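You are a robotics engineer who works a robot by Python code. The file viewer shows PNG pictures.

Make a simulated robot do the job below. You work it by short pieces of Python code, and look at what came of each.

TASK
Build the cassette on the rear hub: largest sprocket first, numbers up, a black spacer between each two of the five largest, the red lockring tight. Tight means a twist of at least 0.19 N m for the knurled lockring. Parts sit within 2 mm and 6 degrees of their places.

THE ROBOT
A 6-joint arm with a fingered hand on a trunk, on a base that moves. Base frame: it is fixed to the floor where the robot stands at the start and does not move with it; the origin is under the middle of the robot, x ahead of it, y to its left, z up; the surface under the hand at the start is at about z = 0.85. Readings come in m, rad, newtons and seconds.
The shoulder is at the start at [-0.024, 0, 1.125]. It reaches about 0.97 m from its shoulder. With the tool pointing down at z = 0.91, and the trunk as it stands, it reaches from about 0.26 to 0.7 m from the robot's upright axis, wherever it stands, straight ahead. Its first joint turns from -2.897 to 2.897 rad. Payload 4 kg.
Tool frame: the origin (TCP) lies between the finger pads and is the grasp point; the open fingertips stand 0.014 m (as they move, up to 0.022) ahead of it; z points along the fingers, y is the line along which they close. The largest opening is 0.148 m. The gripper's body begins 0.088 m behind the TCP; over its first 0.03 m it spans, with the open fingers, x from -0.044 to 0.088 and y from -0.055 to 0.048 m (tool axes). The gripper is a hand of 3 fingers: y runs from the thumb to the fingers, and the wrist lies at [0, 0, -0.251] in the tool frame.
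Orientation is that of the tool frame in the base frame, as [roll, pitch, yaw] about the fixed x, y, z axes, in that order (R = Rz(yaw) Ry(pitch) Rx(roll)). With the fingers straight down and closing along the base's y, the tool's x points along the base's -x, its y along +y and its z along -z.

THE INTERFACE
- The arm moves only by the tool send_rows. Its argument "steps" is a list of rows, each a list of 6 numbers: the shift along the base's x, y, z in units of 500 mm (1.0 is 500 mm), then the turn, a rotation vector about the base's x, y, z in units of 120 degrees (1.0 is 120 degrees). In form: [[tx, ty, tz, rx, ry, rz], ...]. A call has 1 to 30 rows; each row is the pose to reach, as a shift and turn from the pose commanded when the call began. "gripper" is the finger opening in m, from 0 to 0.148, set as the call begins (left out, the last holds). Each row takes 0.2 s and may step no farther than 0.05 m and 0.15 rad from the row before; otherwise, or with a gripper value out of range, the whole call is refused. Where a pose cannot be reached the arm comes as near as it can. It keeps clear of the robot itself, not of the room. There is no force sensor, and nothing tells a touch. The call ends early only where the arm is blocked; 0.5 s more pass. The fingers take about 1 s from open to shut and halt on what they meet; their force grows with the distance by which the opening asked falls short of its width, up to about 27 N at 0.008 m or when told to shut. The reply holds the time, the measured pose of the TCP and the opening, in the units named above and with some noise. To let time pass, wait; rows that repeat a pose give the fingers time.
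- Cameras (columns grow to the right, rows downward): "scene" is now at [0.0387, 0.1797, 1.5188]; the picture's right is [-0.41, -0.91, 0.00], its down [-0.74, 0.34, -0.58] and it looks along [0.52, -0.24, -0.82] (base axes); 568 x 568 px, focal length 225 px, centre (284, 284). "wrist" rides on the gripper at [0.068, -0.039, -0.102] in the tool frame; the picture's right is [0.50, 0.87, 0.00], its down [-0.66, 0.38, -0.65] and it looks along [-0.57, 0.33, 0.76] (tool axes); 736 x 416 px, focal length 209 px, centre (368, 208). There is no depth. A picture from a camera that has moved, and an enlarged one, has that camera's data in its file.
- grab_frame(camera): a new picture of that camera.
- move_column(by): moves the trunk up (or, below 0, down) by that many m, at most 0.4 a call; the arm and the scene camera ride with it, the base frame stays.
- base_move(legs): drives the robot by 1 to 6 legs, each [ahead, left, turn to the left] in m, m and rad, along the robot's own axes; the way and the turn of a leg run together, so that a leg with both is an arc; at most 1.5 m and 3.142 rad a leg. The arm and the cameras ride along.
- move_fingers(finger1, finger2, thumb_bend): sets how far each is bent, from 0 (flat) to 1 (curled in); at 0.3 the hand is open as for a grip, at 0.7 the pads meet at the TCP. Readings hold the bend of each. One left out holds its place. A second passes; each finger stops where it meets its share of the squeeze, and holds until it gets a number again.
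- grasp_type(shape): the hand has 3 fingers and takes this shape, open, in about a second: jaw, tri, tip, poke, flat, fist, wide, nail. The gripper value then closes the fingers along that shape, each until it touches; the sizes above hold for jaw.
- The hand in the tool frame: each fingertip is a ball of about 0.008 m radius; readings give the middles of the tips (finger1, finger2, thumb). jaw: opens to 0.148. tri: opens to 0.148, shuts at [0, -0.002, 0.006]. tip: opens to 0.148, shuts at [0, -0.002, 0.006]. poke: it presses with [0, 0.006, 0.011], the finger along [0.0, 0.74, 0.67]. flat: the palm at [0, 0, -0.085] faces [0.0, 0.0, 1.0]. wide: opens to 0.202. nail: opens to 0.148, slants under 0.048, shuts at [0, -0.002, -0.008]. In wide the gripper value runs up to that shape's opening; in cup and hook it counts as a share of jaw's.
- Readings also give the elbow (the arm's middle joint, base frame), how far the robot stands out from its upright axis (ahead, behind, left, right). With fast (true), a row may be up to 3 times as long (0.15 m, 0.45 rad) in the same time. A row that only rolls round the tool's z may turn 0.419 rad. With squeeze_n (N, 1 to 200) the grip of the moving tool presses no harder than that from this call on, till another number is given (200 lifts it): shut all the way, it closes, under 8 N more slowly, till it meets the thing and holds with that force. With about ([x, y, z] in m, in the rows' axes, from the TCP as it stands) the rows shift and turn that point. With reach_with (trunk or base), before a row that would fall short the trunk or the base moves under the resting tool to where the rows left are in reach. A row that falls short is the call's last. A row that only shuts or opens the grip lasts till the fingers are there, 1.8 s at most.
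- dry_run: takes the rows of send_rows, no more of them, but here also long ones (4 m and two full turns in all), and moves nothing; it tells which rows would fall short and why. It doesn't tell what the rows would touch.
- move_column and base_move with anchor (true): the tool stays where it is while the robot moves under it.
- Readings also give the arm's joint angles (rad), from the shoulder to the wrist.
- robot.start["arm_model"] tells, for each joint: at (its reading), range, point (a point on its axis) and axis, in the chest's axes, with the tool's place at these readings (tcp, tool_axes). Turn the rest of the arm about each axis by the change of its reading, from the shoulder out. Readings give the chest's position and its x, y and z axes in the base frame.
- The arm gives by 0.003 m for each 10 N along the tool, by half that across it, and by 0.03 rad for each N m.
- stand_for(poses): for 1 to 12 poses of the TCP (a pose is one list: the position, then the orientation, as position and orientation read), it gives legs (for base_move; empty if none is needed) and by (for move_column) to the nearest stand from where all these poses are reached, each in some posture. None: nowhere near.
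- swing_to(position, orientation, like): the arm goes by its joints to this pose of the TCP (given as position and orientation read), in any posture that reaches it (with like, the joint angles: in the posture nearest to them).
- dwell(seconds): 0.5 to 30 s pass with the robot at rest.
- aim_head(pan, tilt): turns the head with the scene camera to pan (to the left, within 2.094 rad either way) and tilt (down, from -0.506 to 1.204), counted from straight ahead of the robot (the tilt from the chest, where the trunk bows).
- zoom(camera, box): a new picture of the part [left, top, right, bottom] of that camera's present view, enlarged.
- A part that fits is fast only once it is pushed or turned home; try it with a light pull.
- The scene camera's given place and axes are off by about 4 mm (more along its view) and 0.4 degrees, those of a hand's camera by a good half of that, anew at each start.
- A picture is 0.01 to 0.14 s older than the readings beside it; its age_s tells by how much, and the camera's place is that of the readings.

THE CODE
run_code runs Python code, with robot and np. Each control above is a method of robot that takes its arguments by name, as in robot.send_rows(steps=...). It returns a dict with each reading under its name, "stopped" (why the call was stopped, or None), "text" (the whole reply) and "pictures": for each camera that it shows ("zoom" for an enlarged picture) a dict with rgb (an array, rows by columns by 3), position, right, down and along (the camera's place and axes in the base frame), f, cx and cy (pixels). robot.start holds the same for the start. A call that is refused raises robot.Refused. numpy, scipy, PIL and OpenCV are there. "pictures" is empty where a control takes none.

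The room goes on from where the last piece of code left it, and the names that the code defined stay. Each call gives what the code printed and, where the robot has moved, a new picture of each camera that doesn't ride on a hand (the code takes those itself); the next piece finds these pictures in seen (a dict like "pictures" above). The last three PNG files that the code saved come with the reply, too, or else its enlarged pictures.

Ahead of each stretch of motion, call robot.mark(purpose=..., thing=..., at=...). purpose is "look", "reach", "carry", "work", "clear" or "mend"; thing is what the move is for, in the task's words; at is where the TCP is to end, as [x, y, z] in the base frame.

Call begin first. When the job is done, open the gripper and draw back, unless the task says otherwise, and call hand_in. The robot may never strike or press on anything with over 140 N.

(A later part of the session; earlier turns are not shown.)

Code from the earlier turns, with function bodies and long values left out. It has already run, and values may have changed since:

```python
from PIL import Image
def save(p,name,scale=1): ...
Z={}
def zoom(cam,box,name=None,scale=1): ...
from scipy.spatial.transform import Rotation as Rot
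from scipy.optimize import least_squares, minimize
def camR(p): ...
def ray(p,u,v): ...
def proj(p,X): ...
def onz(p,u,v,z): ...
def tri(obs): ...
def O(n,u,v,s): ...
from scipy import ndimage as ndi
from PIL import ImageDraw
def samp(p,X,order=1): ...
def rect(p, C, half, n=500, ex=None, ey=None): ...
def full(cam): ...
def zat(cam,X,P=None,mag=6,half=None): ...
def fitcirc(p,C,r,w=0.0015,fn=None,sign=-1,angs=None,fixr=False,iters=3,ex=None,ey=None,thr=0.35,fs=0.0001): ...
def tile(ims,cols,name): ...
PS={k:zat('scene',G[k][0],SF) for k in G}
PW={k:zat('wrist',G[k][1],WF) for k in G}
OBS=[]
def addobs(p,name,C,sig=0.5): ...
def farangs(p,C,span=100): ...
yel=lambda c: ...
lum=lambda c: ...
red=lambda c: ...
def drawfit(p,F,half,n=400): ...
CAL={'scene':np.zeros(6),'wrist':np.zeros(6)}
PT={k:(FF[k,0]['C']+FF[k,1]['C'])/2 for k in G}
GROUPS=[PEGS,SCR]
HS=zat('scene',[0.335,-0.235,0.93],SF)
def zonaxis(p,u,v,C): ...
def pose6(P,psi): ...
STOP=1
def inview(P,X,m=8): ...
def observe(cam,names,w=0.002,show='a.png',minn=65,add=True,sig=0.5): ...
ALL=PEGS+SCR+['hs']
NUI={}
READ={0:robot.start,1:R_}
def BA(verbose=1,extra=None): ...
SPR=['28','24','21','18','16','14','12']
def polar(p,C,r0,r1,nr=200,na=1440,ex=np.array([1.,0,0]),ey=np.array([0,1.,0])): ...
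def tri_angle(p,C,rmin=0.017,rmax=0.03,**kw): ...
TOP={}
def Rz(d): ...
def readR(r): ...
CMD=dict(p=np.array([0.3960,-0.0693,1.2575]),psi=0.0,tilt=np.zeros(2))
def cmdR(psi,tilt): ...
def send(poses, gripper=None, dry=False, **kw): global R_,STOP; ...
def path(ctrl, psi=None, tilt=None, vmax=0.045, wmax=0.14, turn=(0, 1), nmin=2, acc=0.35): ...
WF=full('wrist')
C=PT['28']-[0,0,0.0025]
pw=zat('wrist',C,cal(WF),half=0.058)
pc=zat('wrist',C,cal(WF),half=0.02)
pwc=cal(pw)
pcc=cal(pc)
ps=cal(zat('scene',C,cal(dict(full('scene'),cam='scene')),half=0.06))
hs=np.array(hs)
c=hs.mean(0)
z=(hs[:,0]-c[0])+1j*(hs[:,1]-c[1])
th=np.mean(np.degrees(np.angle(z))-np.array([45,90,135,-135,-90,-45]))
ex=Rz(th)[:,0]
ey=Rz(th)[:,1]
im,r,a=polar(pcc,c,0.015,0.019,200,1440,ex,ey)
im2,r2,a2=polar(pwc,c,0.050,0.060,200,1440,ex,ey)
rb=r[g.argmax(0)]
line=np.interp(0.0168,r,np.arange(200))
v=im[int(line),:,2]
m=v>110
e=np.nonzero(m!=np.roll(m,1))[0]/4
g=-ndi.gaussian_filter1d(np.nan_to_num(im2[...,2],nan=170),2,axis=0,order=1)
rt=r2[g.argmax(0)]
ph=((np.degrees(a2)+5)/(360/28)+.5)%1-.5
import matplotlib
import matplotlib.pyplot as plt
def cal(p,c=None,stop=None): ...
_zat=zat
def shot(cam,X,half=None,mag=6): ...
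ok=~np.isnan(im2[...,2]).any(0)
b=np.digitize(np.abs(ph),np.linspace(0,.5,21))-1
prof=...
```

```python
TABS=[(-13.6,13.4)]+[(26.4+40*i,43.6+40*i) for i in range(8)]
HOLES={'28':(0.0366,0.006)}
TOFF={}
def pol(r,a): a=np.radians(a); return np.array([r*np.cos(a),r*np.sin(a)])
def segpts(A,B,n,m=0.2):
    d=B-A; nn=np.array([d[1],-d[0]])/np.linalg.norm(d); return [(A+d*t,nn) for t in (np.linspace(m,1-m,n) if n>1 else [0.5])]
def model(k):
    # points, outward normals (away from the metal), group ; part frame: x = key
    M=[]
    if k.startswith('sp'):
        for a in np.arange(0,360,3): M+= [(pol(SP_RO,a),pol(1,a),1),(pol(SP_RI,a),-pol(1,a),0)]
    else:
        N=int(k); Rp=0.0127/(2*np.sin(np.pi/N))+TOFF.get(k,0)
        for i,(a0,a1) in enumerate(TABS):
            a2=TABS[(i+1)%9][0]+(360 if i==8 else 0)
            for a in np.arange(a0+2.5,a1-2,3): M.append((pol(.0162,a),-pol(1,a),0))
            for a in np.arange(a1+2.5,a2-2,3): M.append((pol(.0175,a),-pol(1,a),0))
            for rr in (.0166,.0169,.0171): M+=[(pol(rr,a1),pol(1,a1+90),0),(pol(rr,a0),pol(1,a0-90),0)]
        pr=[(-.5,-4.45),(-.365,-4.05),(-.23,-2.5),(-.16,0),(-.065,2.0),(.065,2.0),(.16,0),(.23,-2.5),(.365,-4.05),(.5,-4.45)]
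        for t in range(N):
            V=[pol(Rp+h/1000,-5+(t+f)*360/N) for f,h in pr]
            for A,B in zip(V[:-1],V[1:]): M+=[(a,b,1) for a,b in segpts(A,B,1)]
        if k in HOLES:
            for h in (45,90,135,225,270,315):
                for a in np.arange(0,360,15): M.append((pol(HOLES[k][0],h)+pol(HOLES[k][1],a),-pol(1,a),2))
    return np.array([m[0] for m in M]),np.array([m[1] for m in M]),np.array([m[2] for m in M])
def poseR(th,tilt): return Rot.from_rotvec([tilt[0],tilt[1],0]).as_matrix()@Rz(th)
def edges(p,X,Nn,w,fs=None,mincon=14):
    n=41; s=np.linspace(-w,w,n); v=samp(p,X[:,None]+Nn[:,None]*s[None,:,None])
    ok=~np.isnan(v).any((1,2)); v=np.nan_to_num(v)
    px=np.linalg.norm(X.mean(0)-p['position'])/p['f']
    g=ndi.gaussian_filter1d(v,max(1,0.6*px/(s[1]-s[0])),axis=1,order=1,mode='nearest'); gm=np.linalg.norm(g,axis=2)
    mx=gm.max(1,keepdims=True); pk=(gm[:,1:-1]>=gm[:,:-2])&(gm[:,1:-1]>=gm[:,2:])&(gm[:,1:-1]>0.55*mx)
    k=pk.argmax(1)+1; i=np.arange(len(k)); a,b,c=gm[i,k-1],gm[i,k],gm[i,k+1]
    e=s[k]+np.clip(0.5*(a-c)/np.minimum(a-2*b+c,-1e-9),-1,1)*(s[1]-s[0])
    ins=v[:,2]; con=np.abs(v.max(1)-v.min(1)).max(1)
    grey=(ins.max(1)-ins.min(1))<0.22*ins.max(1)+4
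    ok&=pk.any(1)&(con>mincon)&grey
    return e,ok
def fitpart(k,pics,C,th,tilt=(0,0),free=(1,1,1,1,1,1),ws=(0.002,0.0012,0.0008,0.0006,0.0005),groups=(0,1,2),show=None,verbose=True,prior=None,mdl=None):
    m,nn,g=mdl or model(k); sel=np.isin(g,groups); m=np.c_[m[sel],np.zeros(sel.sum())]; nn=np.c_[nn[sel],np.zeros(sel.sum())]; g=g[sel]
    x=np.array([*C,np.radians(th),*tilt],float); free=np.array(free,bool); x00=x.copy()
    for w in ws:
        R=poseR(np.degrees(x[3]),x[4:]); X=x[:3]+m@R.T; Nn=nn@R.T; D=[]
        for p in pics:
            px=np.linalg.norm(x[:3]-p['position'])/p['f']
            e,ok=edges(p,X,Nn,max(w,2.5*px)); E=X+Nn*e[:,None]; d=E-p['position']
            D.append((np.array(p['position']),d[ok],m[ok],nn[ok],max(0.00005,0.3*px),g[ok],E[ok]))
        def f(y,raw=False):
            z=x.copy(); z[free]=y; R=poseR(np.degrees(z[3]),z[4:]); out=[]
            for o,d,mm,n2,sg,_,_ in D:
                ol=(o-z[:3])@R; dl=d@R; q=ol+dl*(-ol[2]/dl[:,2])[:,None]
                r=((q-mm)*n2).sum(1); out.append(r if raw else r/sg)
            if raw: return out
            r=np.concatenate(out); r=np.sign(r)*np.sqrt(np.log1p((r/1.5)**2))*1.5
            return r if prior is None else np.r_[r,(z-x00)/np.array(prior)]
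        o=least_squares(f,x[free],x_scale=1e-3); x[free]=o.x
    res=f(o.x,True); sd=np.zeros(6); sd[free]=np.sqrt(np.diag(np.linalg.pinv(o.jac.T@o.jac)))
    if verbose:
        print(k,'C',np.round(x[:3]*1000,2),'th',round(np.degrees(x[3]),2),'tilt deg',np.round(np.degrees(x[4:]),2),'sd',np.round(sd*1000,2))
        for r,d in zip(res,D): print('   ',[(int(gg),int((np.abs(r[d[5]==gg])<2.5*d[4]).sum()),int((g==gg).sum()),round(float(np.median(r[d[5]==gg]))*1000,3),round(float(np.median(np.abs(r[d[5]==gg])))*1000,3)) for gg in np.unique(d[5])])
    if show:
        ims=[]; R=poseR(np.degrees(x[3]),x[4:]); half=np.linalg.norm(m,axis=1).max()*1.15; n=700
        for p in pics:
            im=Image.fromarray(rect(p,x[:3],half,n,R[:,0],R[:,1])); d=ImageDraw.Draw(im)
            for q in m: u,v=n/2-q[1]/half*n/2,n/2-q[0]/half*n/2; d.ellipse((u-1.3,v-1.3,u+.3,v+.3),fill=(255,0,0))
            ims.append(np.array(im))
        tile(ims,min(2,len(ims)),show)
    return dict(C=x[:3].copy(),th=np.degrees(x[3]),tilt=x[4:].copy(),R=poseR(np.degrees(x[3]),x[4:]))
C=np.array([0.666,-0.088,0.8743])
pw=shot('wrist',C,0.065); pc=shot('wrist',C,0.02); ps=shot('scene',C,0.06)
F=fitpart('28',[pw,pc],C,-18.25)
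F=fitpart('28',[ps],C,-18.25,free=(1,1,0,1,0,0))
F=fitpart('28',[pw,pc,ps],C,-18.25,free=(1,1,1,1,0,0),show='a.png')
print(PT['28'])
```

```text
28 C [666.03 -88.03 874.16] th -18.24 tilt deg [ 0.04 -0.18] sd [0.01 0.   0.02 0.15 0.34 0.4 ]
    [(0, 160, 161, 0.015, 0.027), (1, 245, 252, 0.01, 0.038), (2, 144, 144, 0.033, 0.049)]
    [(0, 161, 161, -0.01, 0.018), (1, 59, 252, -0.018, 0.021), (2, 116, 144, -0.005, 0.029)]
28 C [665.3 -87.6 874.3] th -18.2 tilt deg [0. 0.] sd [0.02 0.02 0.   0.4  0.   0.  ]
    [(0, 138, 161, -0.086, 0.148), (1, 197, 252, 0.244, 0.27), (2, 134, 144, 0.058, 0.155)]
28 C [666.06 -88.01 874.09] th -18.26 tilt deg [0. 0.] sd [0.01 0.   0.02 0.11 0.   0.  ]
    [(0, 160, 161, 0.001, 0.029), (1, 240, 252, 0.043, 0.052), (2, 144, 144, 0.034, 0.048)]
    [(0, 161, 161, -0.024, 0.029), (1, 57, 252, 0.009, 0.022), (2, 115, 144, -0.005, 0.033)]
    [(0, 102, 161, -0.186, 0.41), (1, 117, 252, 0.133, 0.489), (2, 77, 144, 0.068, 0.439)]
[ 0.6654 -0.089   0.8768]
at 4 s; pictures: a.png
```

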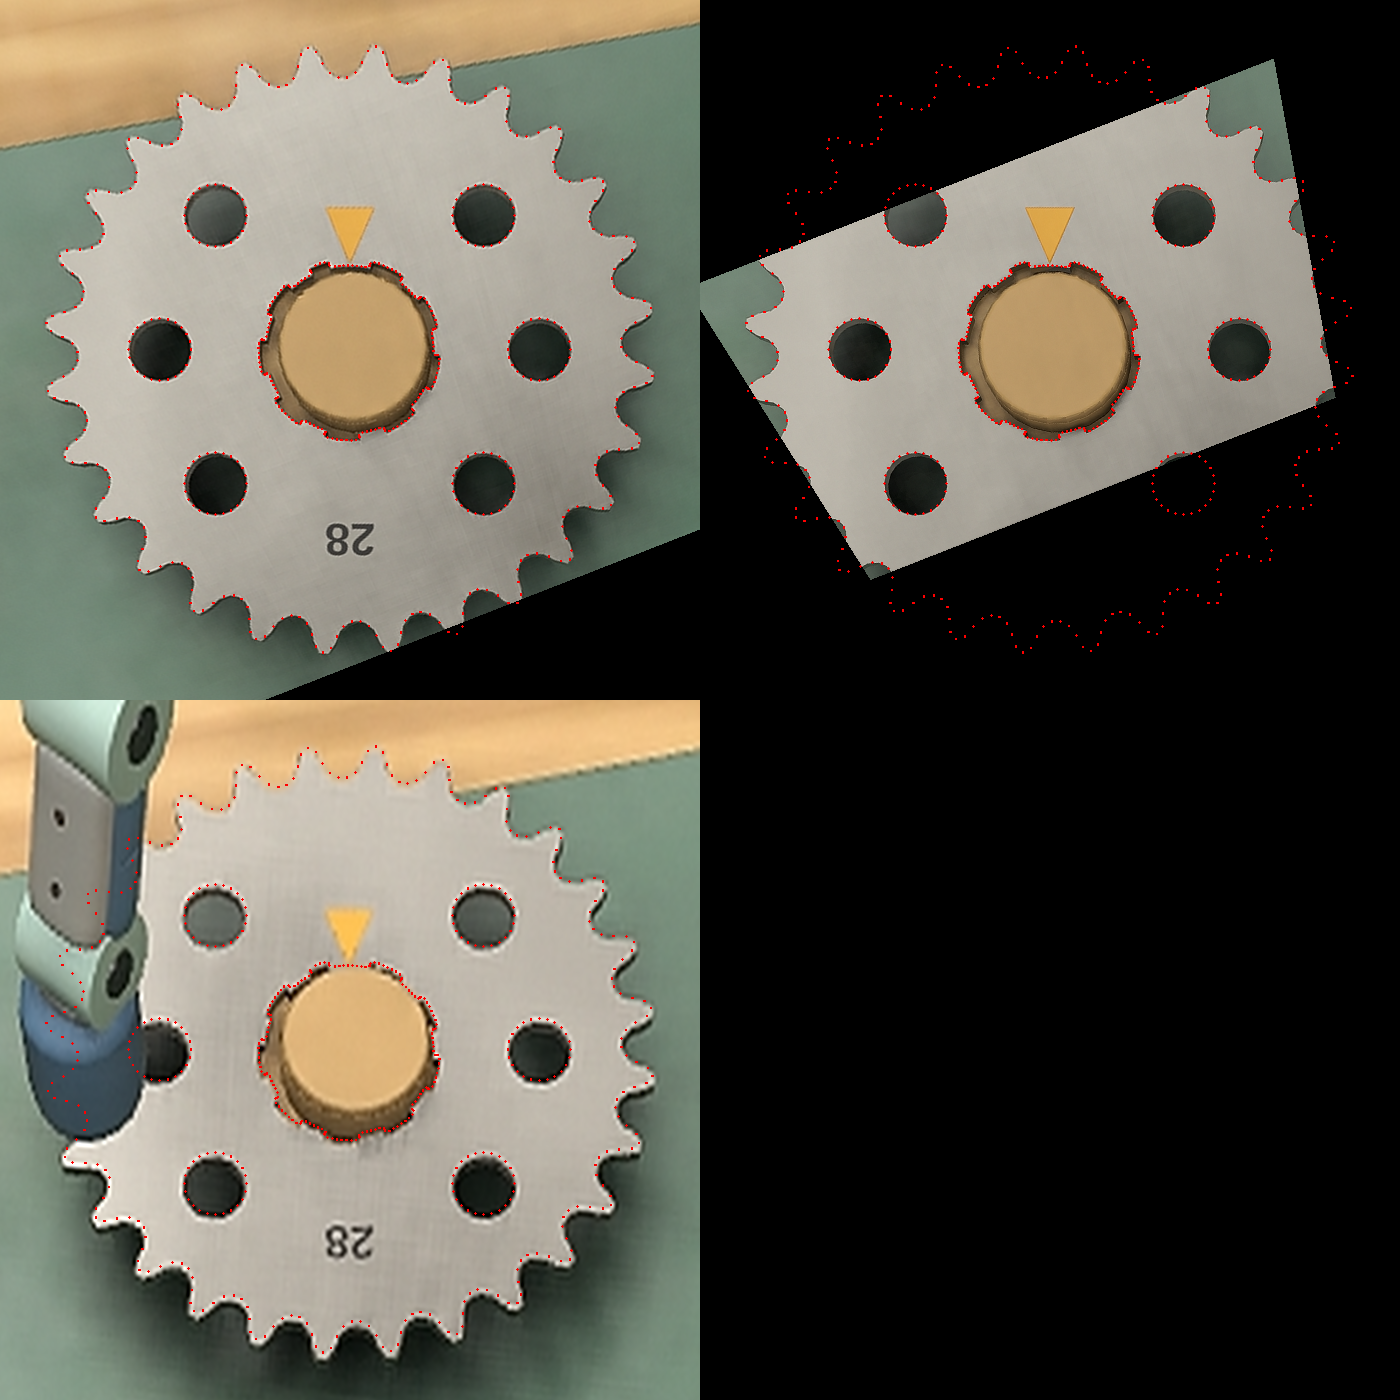

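```python
def rawof(cam,st):
    q=[o[0] for o in OBS if o[0]['cam']==cam and o[0]['stop']==st][0]; return {k:q[k] for k in('position','right','down','along')}
def addob(pc,name,X,sig=0.5):
    u,v=proj(pc,X)[0]; q={k:pc[k] for k in pc if k not in('rgb','raw')}; q.update(pc['raw'])
    d=np.linalg.norm(X-pc['position']); OBS.append((q,name,u,v,max(sig,0.00004/d*pc['f'])))
    if name not in PT: PT[name]=np.array(X)
for k in SPR: TOP[k]=tuple(dict(p,raw=rawof(p['cam'],1),stop=1) for p in TOP[k])
pics=[cal(dict(PS['28'],stop=0)),cal(dict(PW['28'],stop=0)),cal(TOP['28'][0]),cal(TOP['28'][1]),pw,ps]
names=[]
for h in (45,90,135,225,270,315):
    names.append(f'h28_{h}')
    for p in pics:
        c0=np.array([0.6668,-0.088,0.8727])+np.r_[pol(0.03695,h-18.25),0]
        F=fitcirc(p,c0,0.00605,0.001,fn=red,sign=1,iters=4)
        if F['n']>95 and abs(F['r']-0.006)<0.0003: addob(p,names[-1],F['C'])
        else: print('rej',h,p['cam'],p['stop'],F['n'],F['r'])
GROUPS.append(names)
BA(1)
H=np.array([PT[n] for n in names]); c=H.mean(0); print(c,np.linalg.norm(H-c,axis=1)*1000,PT['28'])
print(cal(pw)['position'],pw['raw']['position'])
```

```text
rej 45 scene 0 92 0.006031518860540559
rej 45 scene 2 92 0.005991308937416076
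rej 90 scene 2 65 0.005934530762700712
rej 270 scene 0 92 0.005923917832200869
scene [-1.23  1.22  1.77  4.78  6.66 -4.11] sd [1.65 1.56 2.26 1.04 1.38 1.74]
wrist [0.4  0.88 0.45 1.3  1.45 0.17] sd [1.34 1.45 2.05 1.74 1.59 1.83]
rms px 0.07112443773901178 cost 7.001765547263962 127
('scene', 0) [-0.01  0.   -0.01  0.02 -0.   -0.01]
('scene', 1) [ 0.01 -0.01  0.    0.01  0.02 -0.  ]
('scene', 2) [-0.    0.01  0.01 -0.02 -0.    0.  ]
('wrist', 0) [ 0.04 -0.39 -0.15  2.36  1.11 -1.42]
('wrist', 1) [ 0.12  0.18  0.21 -1.32  0.24  0.93]
('wrist', 2) [-0.13  0.28 -0.05 -0.46 -0.71  0.57]
[ 0.6668 -0.088   0.8728] [36.9048 36.8902 36.877  36.9087 36.8742 36.8833] [ 0.6655 -0.0889  0.8768]
[ 0.5869 -0.0917  1.0449] [ 0.5858 -0.092   1.0444]
at 4 s; pictures: none, as the robot has not moved
```

```python
SC=1.008
def model(k):
    M=[]
    if k.startswith('sp'):
        for a in np.arange(0,360,3): M+= [(pol(SP_RO,a),pol(1,a),1),(pol(SP_RI,a),-pol(1,a),0)]
    else:
        N=int(k); Rp=0.0127/(2*np.sin(np.pi/N))+TOFF.get(k,0)
        for i,(a0,a1) in enumerate(TABS):
            a2=TABS[(i+1)%9][0]+(360 if i==8 else 0)
            for a in np.arange(a0+2.5,a1-2,3): M.append((pol(.01633,a),-pol(1,a),0))
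            for a in np.arange(a1+2.5,a2-2,3): M.append((pol(.01765,a),-pol(1,a),0))
            for rr in (.01675,.0170,.01725): M+=[(pol(rr,a1),pol(1,a1+90),0),(pol(rr,a0),pol(1,a0-90),0)]
        pr=[(-.5,-4.03),(-.365,-3.63),(-.23,-2.07),(-.16,0.45),(-.065,2.47),(.065,2.47),(.16,0.45),(.23,-2.07),(.365,-3.63),(.5,-4.03)]
        for t in range(N):
            V=[pol(Rp+h/1000,-5+(t+f)*360/N) for f,h in pr]
            for A,B in zip(V[:-1],V[1:]): M+=[(a,b,1) for a,b in segpts(A,B,1)]
        if k in HOLES:
            for h in (45,90,135,225,270,315):
                for a in np.arange(0,360,15): M.append((pol(HOLES[k][0],h)+pol(HOLES[k][1],a),-pol(1,a),2))
    return np.array([m[0] for m in M]),np.array([m[1] for m in M]),np.array([m[2] for m in M])
HOLES['28']=(0.03689,0.00602)
F28=fitpart('28',[cal(pw),cal(pc),cal(ps)],c,-18.25,free=(1,1,1,1,0,0))
# nominal mount
el=np.radians(40.85); az=np.radians(-30)
al=np.array([-np.sin(el)*np.cos(az),-np.sin(el)*np.sin(az),np.cos(el)]); rt_=np.array([0.5,np.sqrt(3)/2,0]); RM=np.array([rt_,np.cross(al,rt_),al]).T; TM=np.array([0.0678,-0.0391,-0.1018]); print(RM.T)
def toolof(p,nui=True):
    q=cal(p,c=np.zeros(6)) if nui else dict(p,**p['raw']); R=camR(q)@RM.T; return np.array(q['position'])-R@TM,R
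def rep(st):
    p=dict(rawof('wrist',st),cam='wrist',stop=st); p['raw']=rawof('wrist',st)
    rr=READ[st]; Rr=readR(rr)
    for nui in (False,True):
        t,R=toolof(p,nui); print(st,'cam' if not nui else 'adj',t,'-read mm',np.round((t-rr['position'])*1000,1),'mrad',np.round(Rot.from_matrix(R@Rr.T).as_rotvec()*1000,1))
for st in (0,1,2): rep(st)
print(CMD)
```

```text
28 C [666.8  -87.99 872.79] th -18.24 tilt deg [0. 0.] sd [0.01 0.   0.01 0.1  0.   0.  ]
    [(0, 160, 161, 0.016, 0.03), (1, 245, 252, 0.005, 0.043), (2, 144, 144, 0.013, 0.037)]
    [(0, 161, 161, -0.007, 0.018), (1, 59, 252, -0.026, 0.036), (2, 115, 144, -0.036, 0.039)]
    [(0, 146, 161, -0.009, 0.102), (1, 204, 252, 0.031, 0.119), (2, 135, 144, 0.067, 0.089)]
[[ 0.5     0.866   0.    ]
 [-0.6551  0.3782 -0.6541]
 [-0.5665  0.327   0.7564]]
0 cam [ 0.3464 -0.0092  1.2578] -read mm [ 1.1 -0.8 -0. ] mrad [ 2.  -0.5 -1.5]
0 adj [ 0.3458 -0.0094  1.2574] -read mm [ 0.5 -1.  -0.4] mrad [0.7 1.5 0.3]
1 cam [ 0.3964 -0.0701  1.2571] -read mm [-0.1 -0.  -0. ] mrad [-0.4  2.1  0.9]
1 adj [ 0.3967 -0.0698  1.2572] -read mm [0.2 0.3 0.1] mrad [0.9 1.3 0.4]
2 cam [ 0.6639 -0.0877  0.9425] -read mm [-0.4 -0.3 -1.6] mrad [ 1.5 -0.9  1.3]
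2 adj [ 0.6641 -0.0879  0.9428] -read mm [-0.2 -0.5 -1.3] mrad [ 1.4 -1.4  0.4]
{'p': array([ 0.6651, -0.0901,  0.945 ]), 'psi': -27.1, 'tilt': array([0., 0.])}
at 4 s; pictures: none, as the robot has not moved
```

```python
tgt=np.array([0.6678,-0.0903,0.8797])
robot.mark(purpose='reach',thing='largest sprocket (28)',at=[0.667,-0.088,0.878])
send(path([tgt+[0,0,0.03],tgt],psi=-29.8,vmax=0.025,turn=(0,0.7)))
def intool(F,p):
    t,R=toolof(p); Rr=R.T@F['R']; c=R.T@(F['C']-t)
    return c,np.degrees(np.arctan2(Rr[1,0],Rr[0,0])),np.degrees(Rr[:2,2])
def look(k,C,th,show='a.png',tilt=(0,0),half=None,free=(1,1,1,1,1,1),ws=(0.003,0.002,0.0012,0.0008,0.0005,0.0004),**kw):
    Ro=(0.0127/(2*np.sin(np.pi/int(k)))+0.003) if k[0]!='s' else 0.022
    pw=shot('wrist',C,Ro*1.15); pc=shot('wrist',C,0.021)
    F=fitpart(k,[pw,pc],C,th,tilt,free=free,ws=ws,show=show,**kw); c,a,n=intool(F,pw)
    print('  in tool: c mm',np.round(c*1000,2),'key',round(a,2),'tilt',np.round(n,2)); F.update(pw=pw,pc=pc,ct=c,Rt=toolof(pw)[1].T@F['R']); return F
F=look('28',F28['C'],F28['th'])
save(full('wrist'),'b.png',2)
```

```text
stop 3 t 5.6 cmd [ 0.6678 -0.0903  0.8797] -29.8 read-cmd mm [-0.2 -0.7 -2. ] mrad [-0.   1.2  0.5] w 0.1295 q [0.047, 0.873, 0.0, 1.168, 0.009, 0.969, -1.105] chest [-0.004, -0.0601, 1.1295]
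  tips [[0.0643, 0.0367, 0.0065], [-0.0639, 0.0376, 0.0058], [-0.0001, -0.0744, 0.0062]] [0.34, 0.34, 0.35]
28 C [667.19 -88.21 872.36] th -18.28 tilt deg [ 0.05 -0.21] sd [0.01 0.   0.02 0.18 0.28 0.3 ]
    [(0, 158, 161, -0.004, 0.037), (1, 246, 252, 0.011, 0.039), (2, 144, 144, 0.018, 0.045)]
    [(0, 157, 161, -0.009, 0.019), (1, 1, 252, 0.002, 0.002), (2, 83, 144, -0.036, 0.037)]
  in tool: c mm [1.51 1.48 4.94] key 168.5 tilt [ 0.18 -0.11]
at 6 s; pictures: scene, a.png, b.png
```

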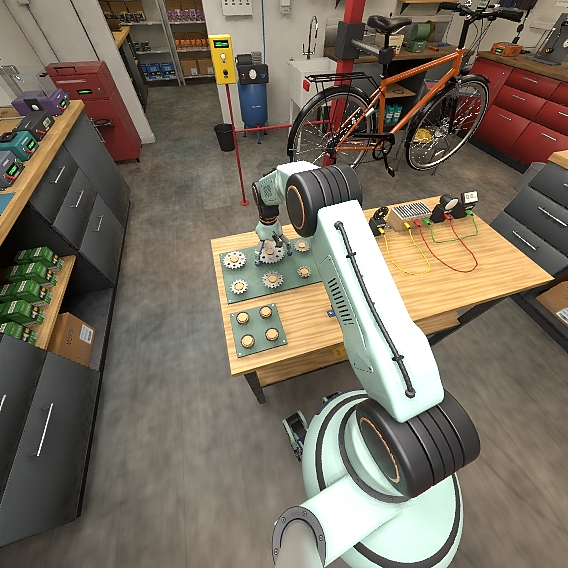

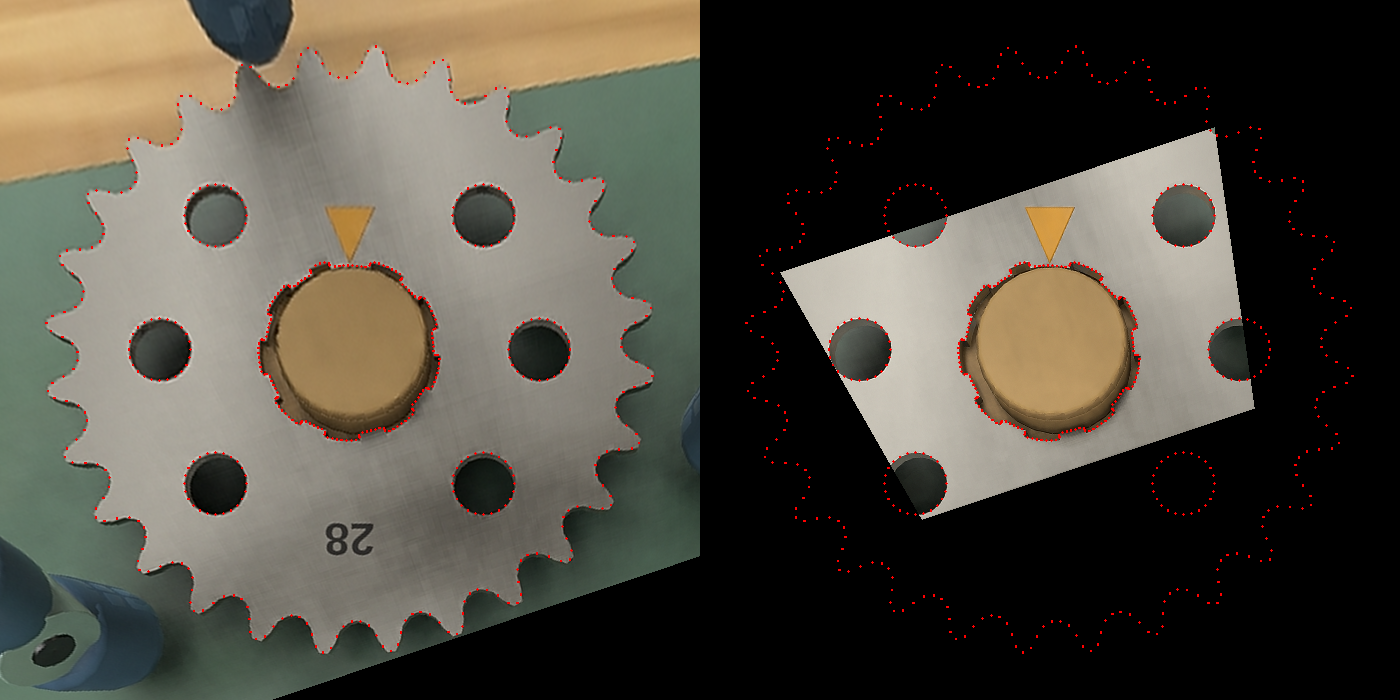

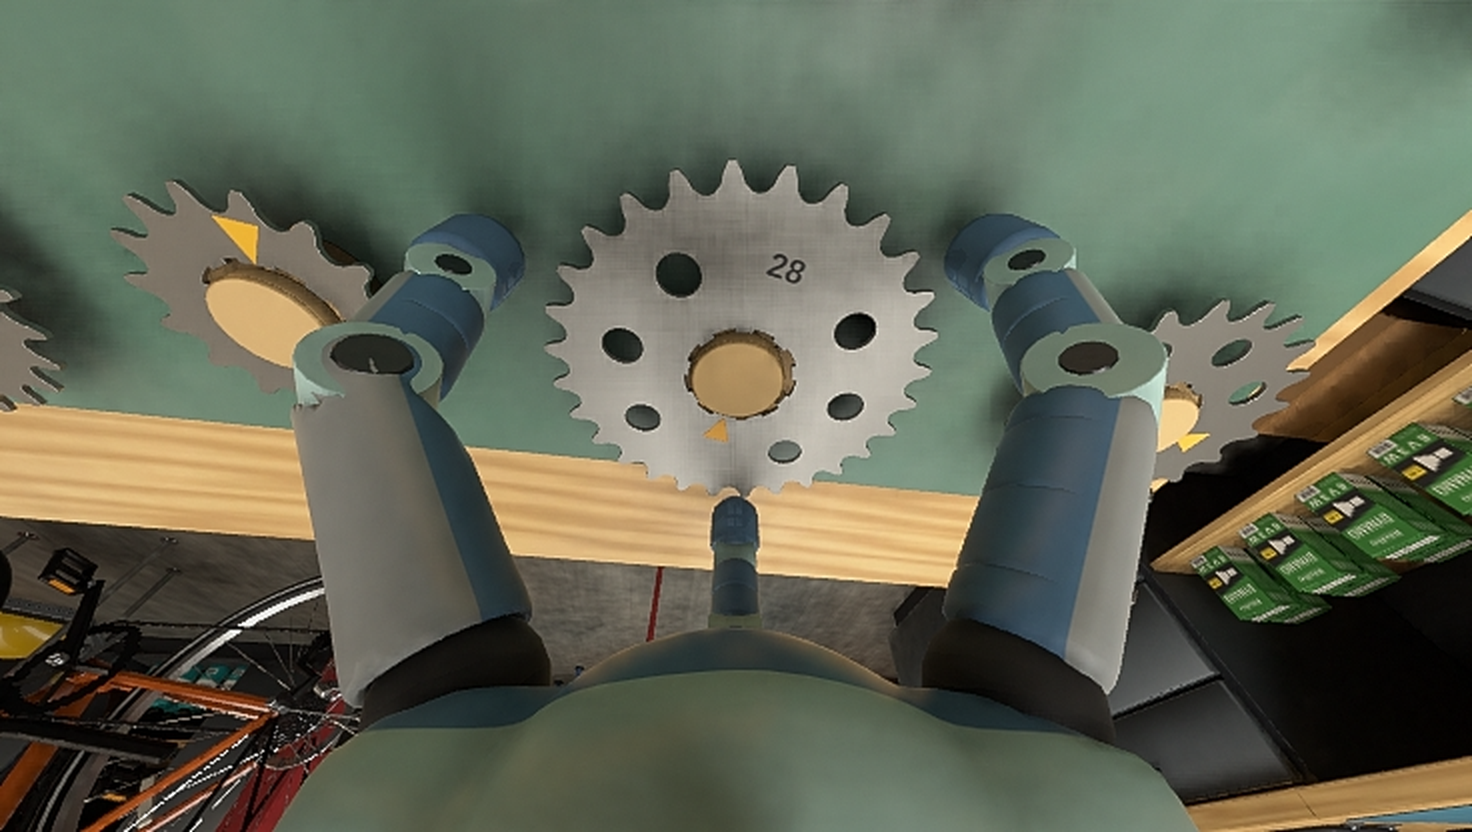

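```python
for n in names:
    Fh=fitcirc(F['pw'],PT[n],0.00602,0.0012,fn=red,sign=1,iters=4)
    if Fh['n']>95: addob(F['pw'],n,Fh['C'])
observe('wrist',['28','16','m3'],0.002,None,minn=55)
BA(1); rep(3)
F=fitpart('28',[cal(F['pw']),cal(F['pc'])],F['C'],F['th']); print(intool(F,shot('wrist',F['C'])))
save(shot('scene',[0.64,-0.06,0.89],0.08),'a.png',2)
save(zoom('wrist',[440,85,563,154]),'b.png',1.5)
```

```text
wrist 28 [-0.02 -0.18] 13.75 0.07 101 
wrist 16 [0.05 0.39] 13.63 0.05 73 
scene [-1.25  1.31  1.55  4.81  6.71 -4.05] sd [1.59 1.52 2.22 1.01 1.35 1.72]
wrist [0.36 0.87 0.38 1.29 1.5  0.14] sd [1.29 1.43 2.   1.67 1.54 1.77]
rms px 0.07322470340172571 cost 7.603689510310995 135
('scene', 0) [-0.02  0.01 -0.02  0.01 -0.01 -0.01]
('scene', 1) [ 0.02 -0.01  0.    0.02  0.02 -0.  ]
('scene', 2) [-0.    0.    0.02 -0.01  0.    0.  ]
('wrist', 0) [ 0.06 -0.4  -0.15  2.37  1.02 -1.34]
('wrist', 1) [ 0.11  0.17  0.21 -1.3   0.11  1.  ]
('wrist', 2) [-0.21  0.26  0.2  -0.67 -0.69  0.63]
('wrist', 3) [ 0.08  0.04 -0.25  0.17  0.23 -0.23]
3 cam [ 0.6678 -0.0903  0.8773] -read mm [ 0.2  0.7 -0.4] mrad [ 0.8 -1.1 -0.1]
3 adj [ 0.6676 -0.0902  0.8775] -read mm [ 0.   0.8 -0.2] mrad [ 0.8 -0.9  0.2]
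28 C [666.98 -88.14 872.6 ] th -18.26 tilt deg [ 0.05 -0.2 ] sd [0.01 0.   0.02 0.18 0.28 0.3 ]
    [(0, 158, 161, -0.004, 0.037), (1, 246, 252, 0.011, 0.039), (2, 144, 144, 0.018, 0.045)]
    [(0, 156, 161, -0.009, 0.02), (1, 1, 252, 0.001, 0.001), (2, 83, 144, -0.036, 0.036)]
(array([0.0015, 0.0014, 0.0049]), np.float64(168.4999732414417), array([ 0.1832, -0.1139]))
at 6 s; pictures: a.png, b.png
```

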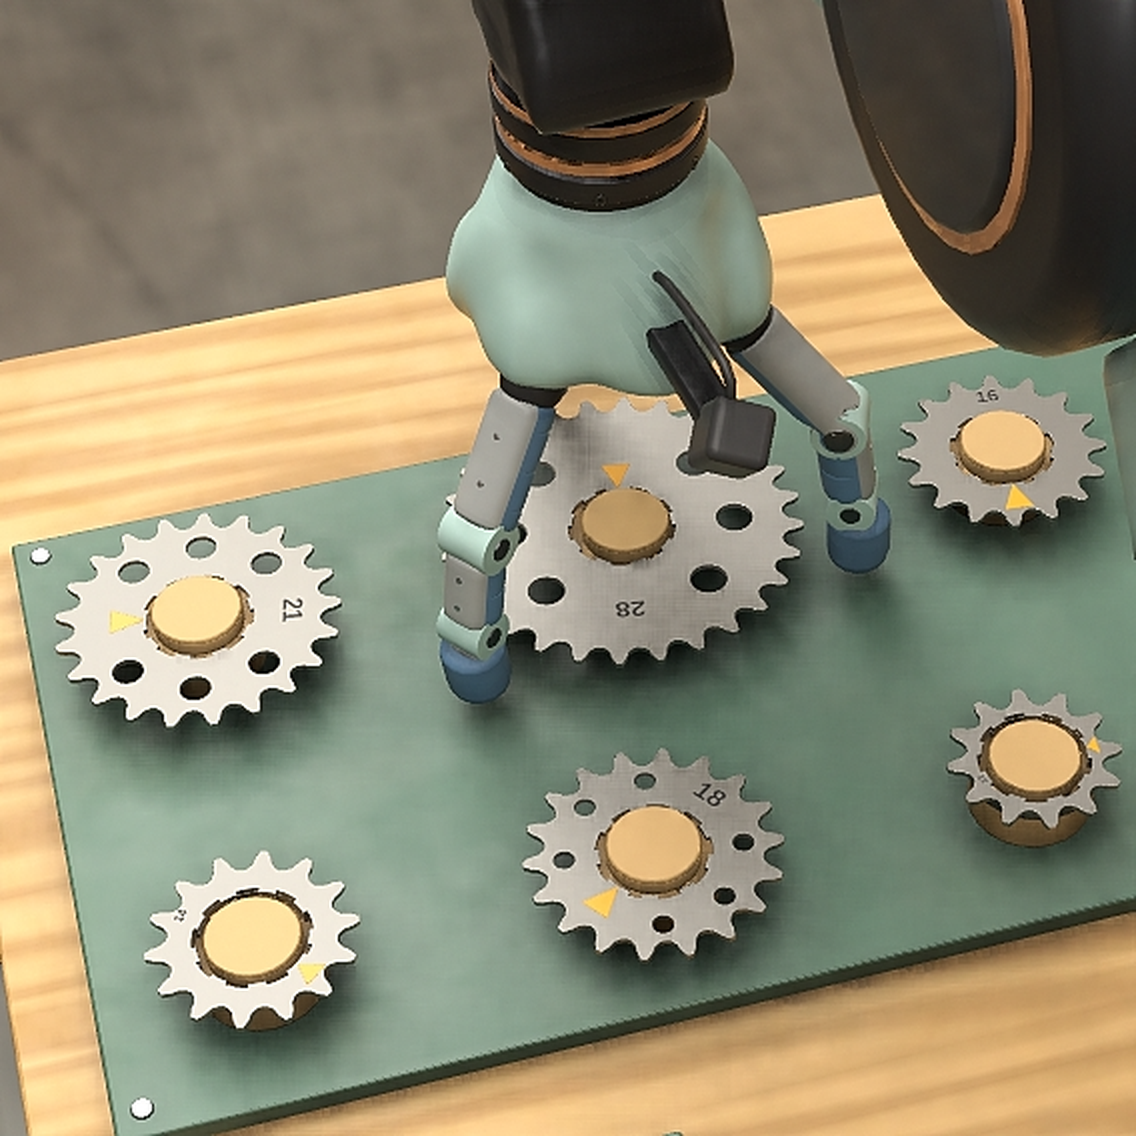

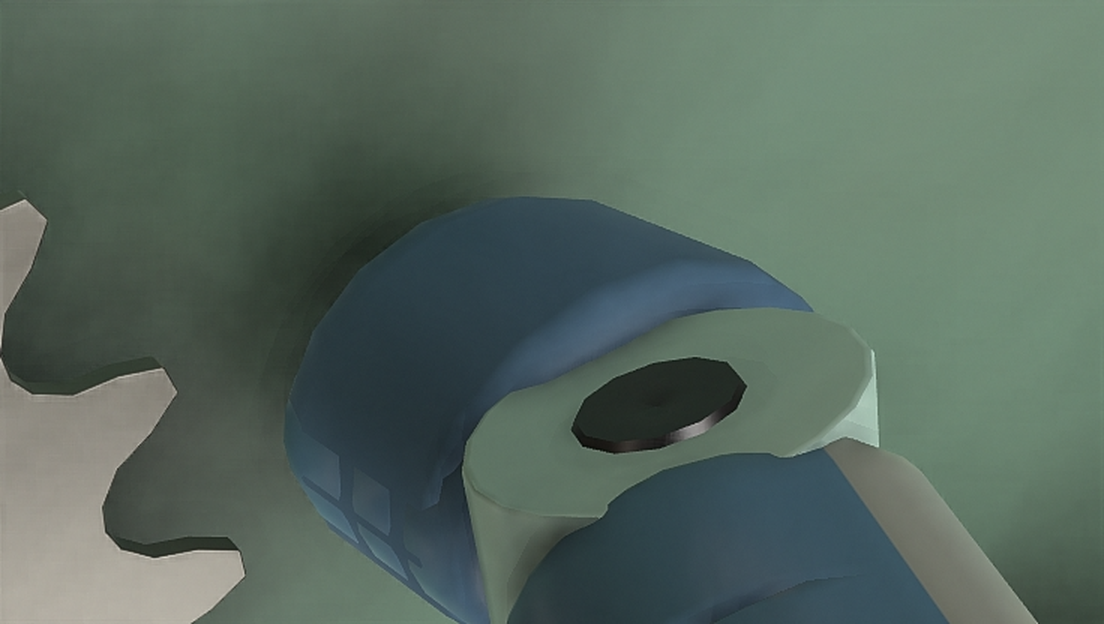

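```python
tgt=CMD['p']+[-0.0006,0.002,-0.0005]
send([(tgt,CMD['psi'],CMD['tilt'])]*3,gripper=0.0,squeeze_n=12)
F=look('28',F28['C'],F28['th'])
save(full('wrist'),'b.png',2)
```

```text
stop 4 t 6.7 cmd [ 0.6672 -0.0883  0.8792] -29.8 read-cmd mm [-0.5 -0.4 -1. ] mrad [-0.   1.2  0.5] w 0.1134 q [0.045, 0.869, 0.0, 1.175, 0.007, 0.965, -1.101] chest [-0.0041, -0.0601, 1.1295]
  tips [[0.0562, 0.032, 0.0061], [-0.0561, 0.0322, 0.0055], [0.0, -0.0657, 0.0061]] [0.39, 0.39, 0.39]
28 C [666.19 -89.04 871.75] th -18.31 tilt deg [-0.01  0.  ] sd [0.01 0.   0.02 0.17 0.28 0.31]
    [(0, 159, 161, 0.019, 0.044), (1, 240, 252, 0.013, 0.046), (2, 143, 144, 0.014, 0.042)]
    [(0, 159, 161, -0.008, 0.02), (1, 3, 252, -0.041, 0.041), (2, 89, 144, -0.037, 0.04)]
  in tool: c mm [-0.28  0.04  5.01] key 168.59 tilt [ 0.14 -0.11]
at 7 s; pictures: scene, a.png, b.png
```

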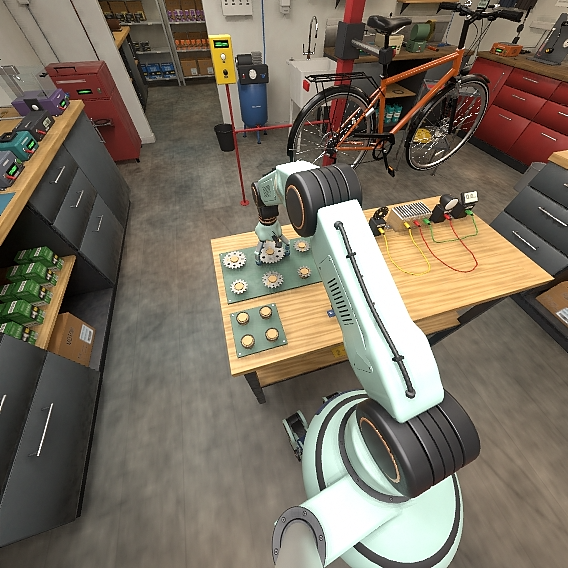

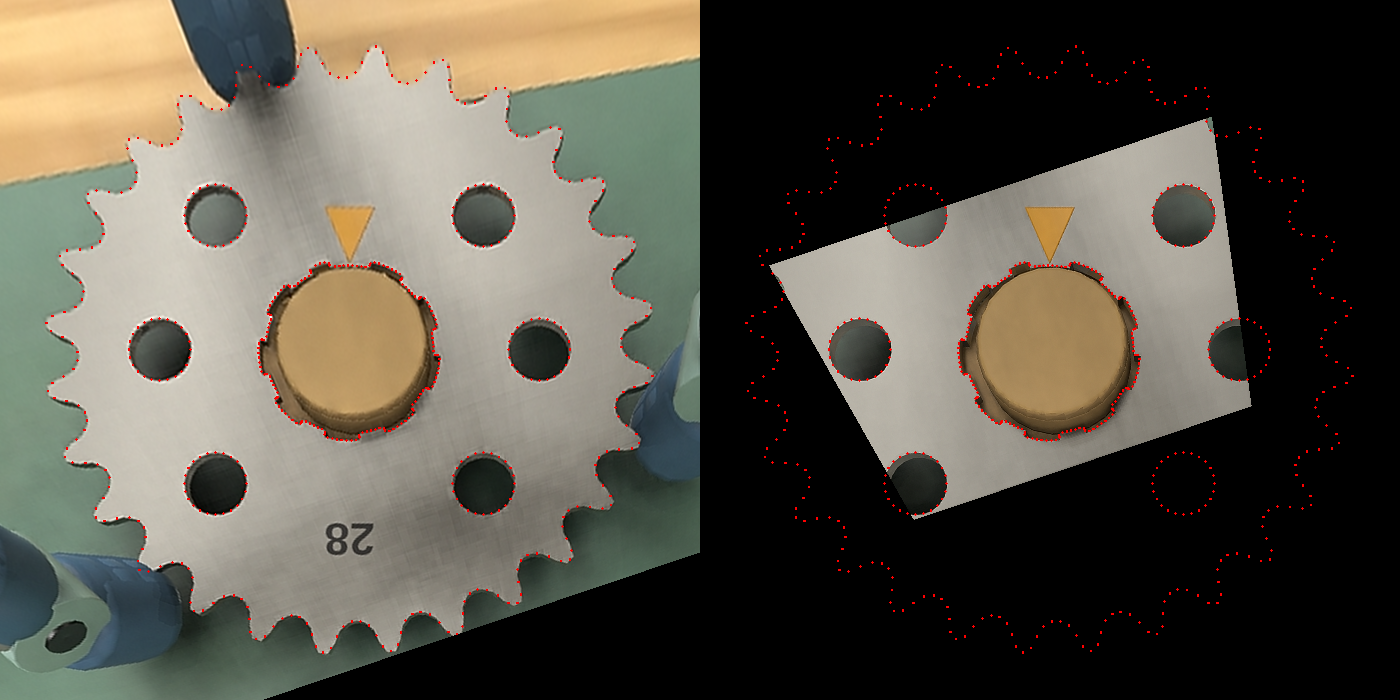

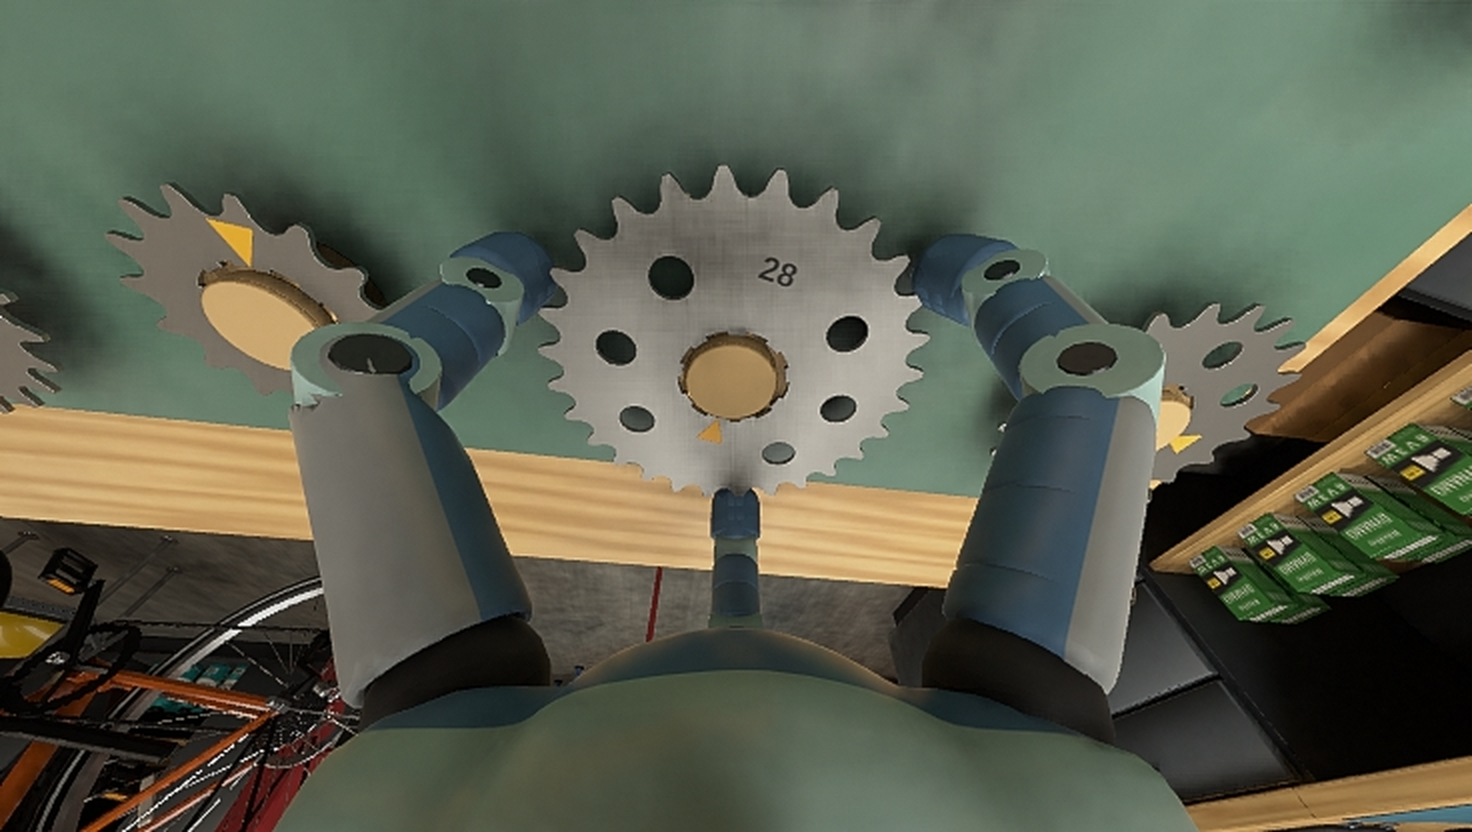

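```python
G28=F
h0=cal(dict(Z['hub0'],cam='scene',stop=0)); hw=cal(dict(Z['wz0'],cam='wrist',stop=0)); 
a=PT['hs']; b=onz(cal(dict(HS,stop=0)),576/2,700/2,a[2]); HC=(a+b)/2; print(a,b,HC)
for n,(u,v) in dict(axle=(690,253),fhtop=(676,288),flange=(607,440),low=(535,597)).items(): print(n,zonaxis(h0,u/1.8,v/1.8,HC))
zf=zonaxis(h0,607/1.8,440/1.8,HC)[0]; zl=zonaxis(h0,535/1.8,597/1.8,HC)[0]
tile([rect(p,[HC[0],HC[1],z],0.035,600) for z in (zf,zl) for p in (h0,hw)],2,'a.png')
```

```text
[ 0.3459 -0.1734  0.8542] [ 0.3325 -0.2677  0.8542] [ 0.3392 -0.2206  0.8542]
axle (np.float64(0.9999), np.float64(1.1967947989161096))
fhtop (np.float64(0.9904000000000001), np.float64(0.31932054232107754))
flange (np.float64(0.9458), np.float64(0.5863965658265541))
low (np.float64(0.8944), np.float64(1.2449130468056013))
at 7 s; pictures: a.png
```

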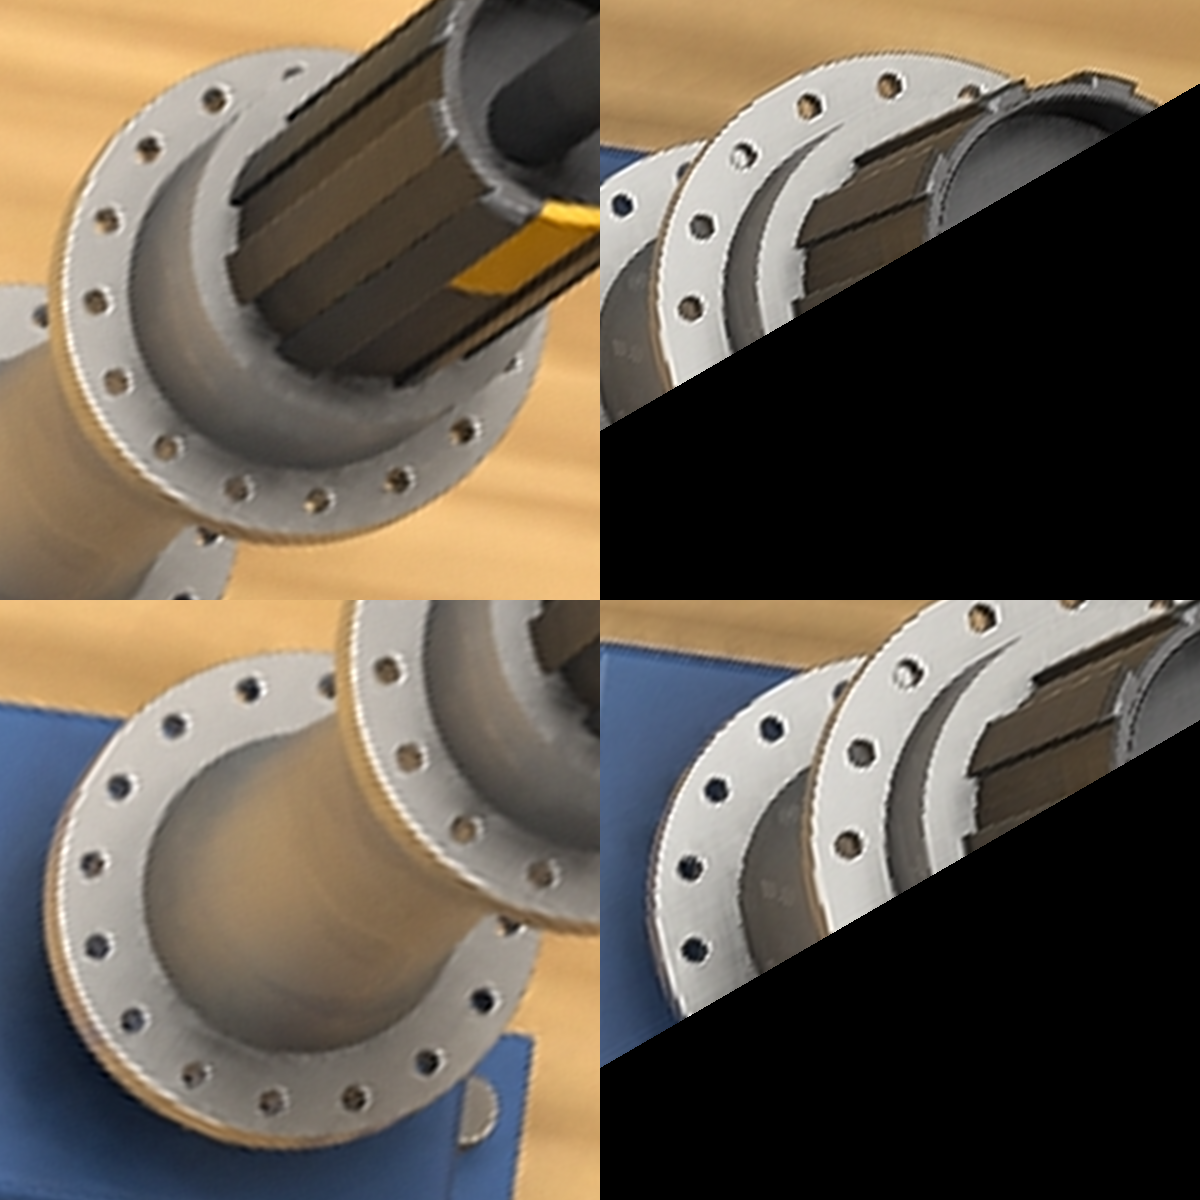

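```python
def unrect(C,half,n,u,v): return np.array(C)+np.array([-(v/n*2*half-half),-(u/n*2*half-half),0])
D=[]
for p,z,lv,L in [(h0,zf,0,[(215,99),(148,148),(107,219),(95,301),(117,381),(166,447),(237,489),(317,499),(399,480),(462,431)]),
 (hw,zf,0,[(208,107),(142,156),(102,226),(91,307),(289,86)]),
 (h0,zl,1,[(248,88),(174,126),(119,187),(92,263),(96,345),(132,420),(193,474),(272,502),(353,499),(428,461),(483,400)]),
 (hw,zl,1,[(171,128),(116,190),(90,267),(94,349)])]:
    for u,v in L:
        X=unrect([HC[0],HC[1],z],0.035,600,u,v); D.append((p,lv,proj(p,X)[0],np.degrees(np.arctan2(X[1]-HC[1],X[0]-HC[0]))))
def fh(x):
    r=[]
    for p,lv,uv,a in D:
        ph=x[5+lv]; aa=ph+22.5*np.round((a-ph)/22.5); X=np.r_[x[:2]+pol(x[4],aa),x[2+lv]]
        r+=list((onz(p,*uv,X[2])-X)[:2]*1000)
    return np.array(r)
o=least_squares(fh,[HC[0],HC[1],zf,zl,0.0245,0.0,11.0],x_scale=[1e-3]*5+[1,1]); print(o.x,np.std(o.fun),np.sqrt(np.diag(np.linalg.inv(o.jac.T@o.jac)))*0.1)
HUB=o.x[:2].copy(); ZFL=o.x[2]; HUBX=o.x.copy()
for n,(u,v) in dict(axle=(690,253),fhtop=(676,288)).items(): print(n,zonaxis(h0,u/1.8,v/1.8,HUB))
zt=zonaxis(h0,676/1.8,288/1.8,HUB)[0]
im,r,a=polar(h0,[*HUB,zt],0.012,0.020,200,1440); im2,_,_=polar(hw,[*HUB,zt],0.012,0.020,200,1440)
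im3,_,_=polar(h0,[*HUB,zt-0.0335],0.014,0.022,200,1440); im4,_,_=polar(hw,[*HUB,zt-0.0335],0.014,0.022,200,1440)
tile([np.nan_to_num(i[::-1]).astype(np.uint8) for i in (im,im2,im3,im4)],1,'a.png')
```

```text
[ 0.3394 -0.2198  0.9478  0.8957  0.0245  3.2434 14.427 ] 0.0881559173378623 [0.     0.0001 0.0001 0.0001 0.     0.0681 0.0672]
axle (np.float64(1.0005), np.float64(0.697343400001405))
fhtop (np.float64(0.9910000000000001), np.float64(1.5609488047723148))
at 7 s; pictures: a.png
```

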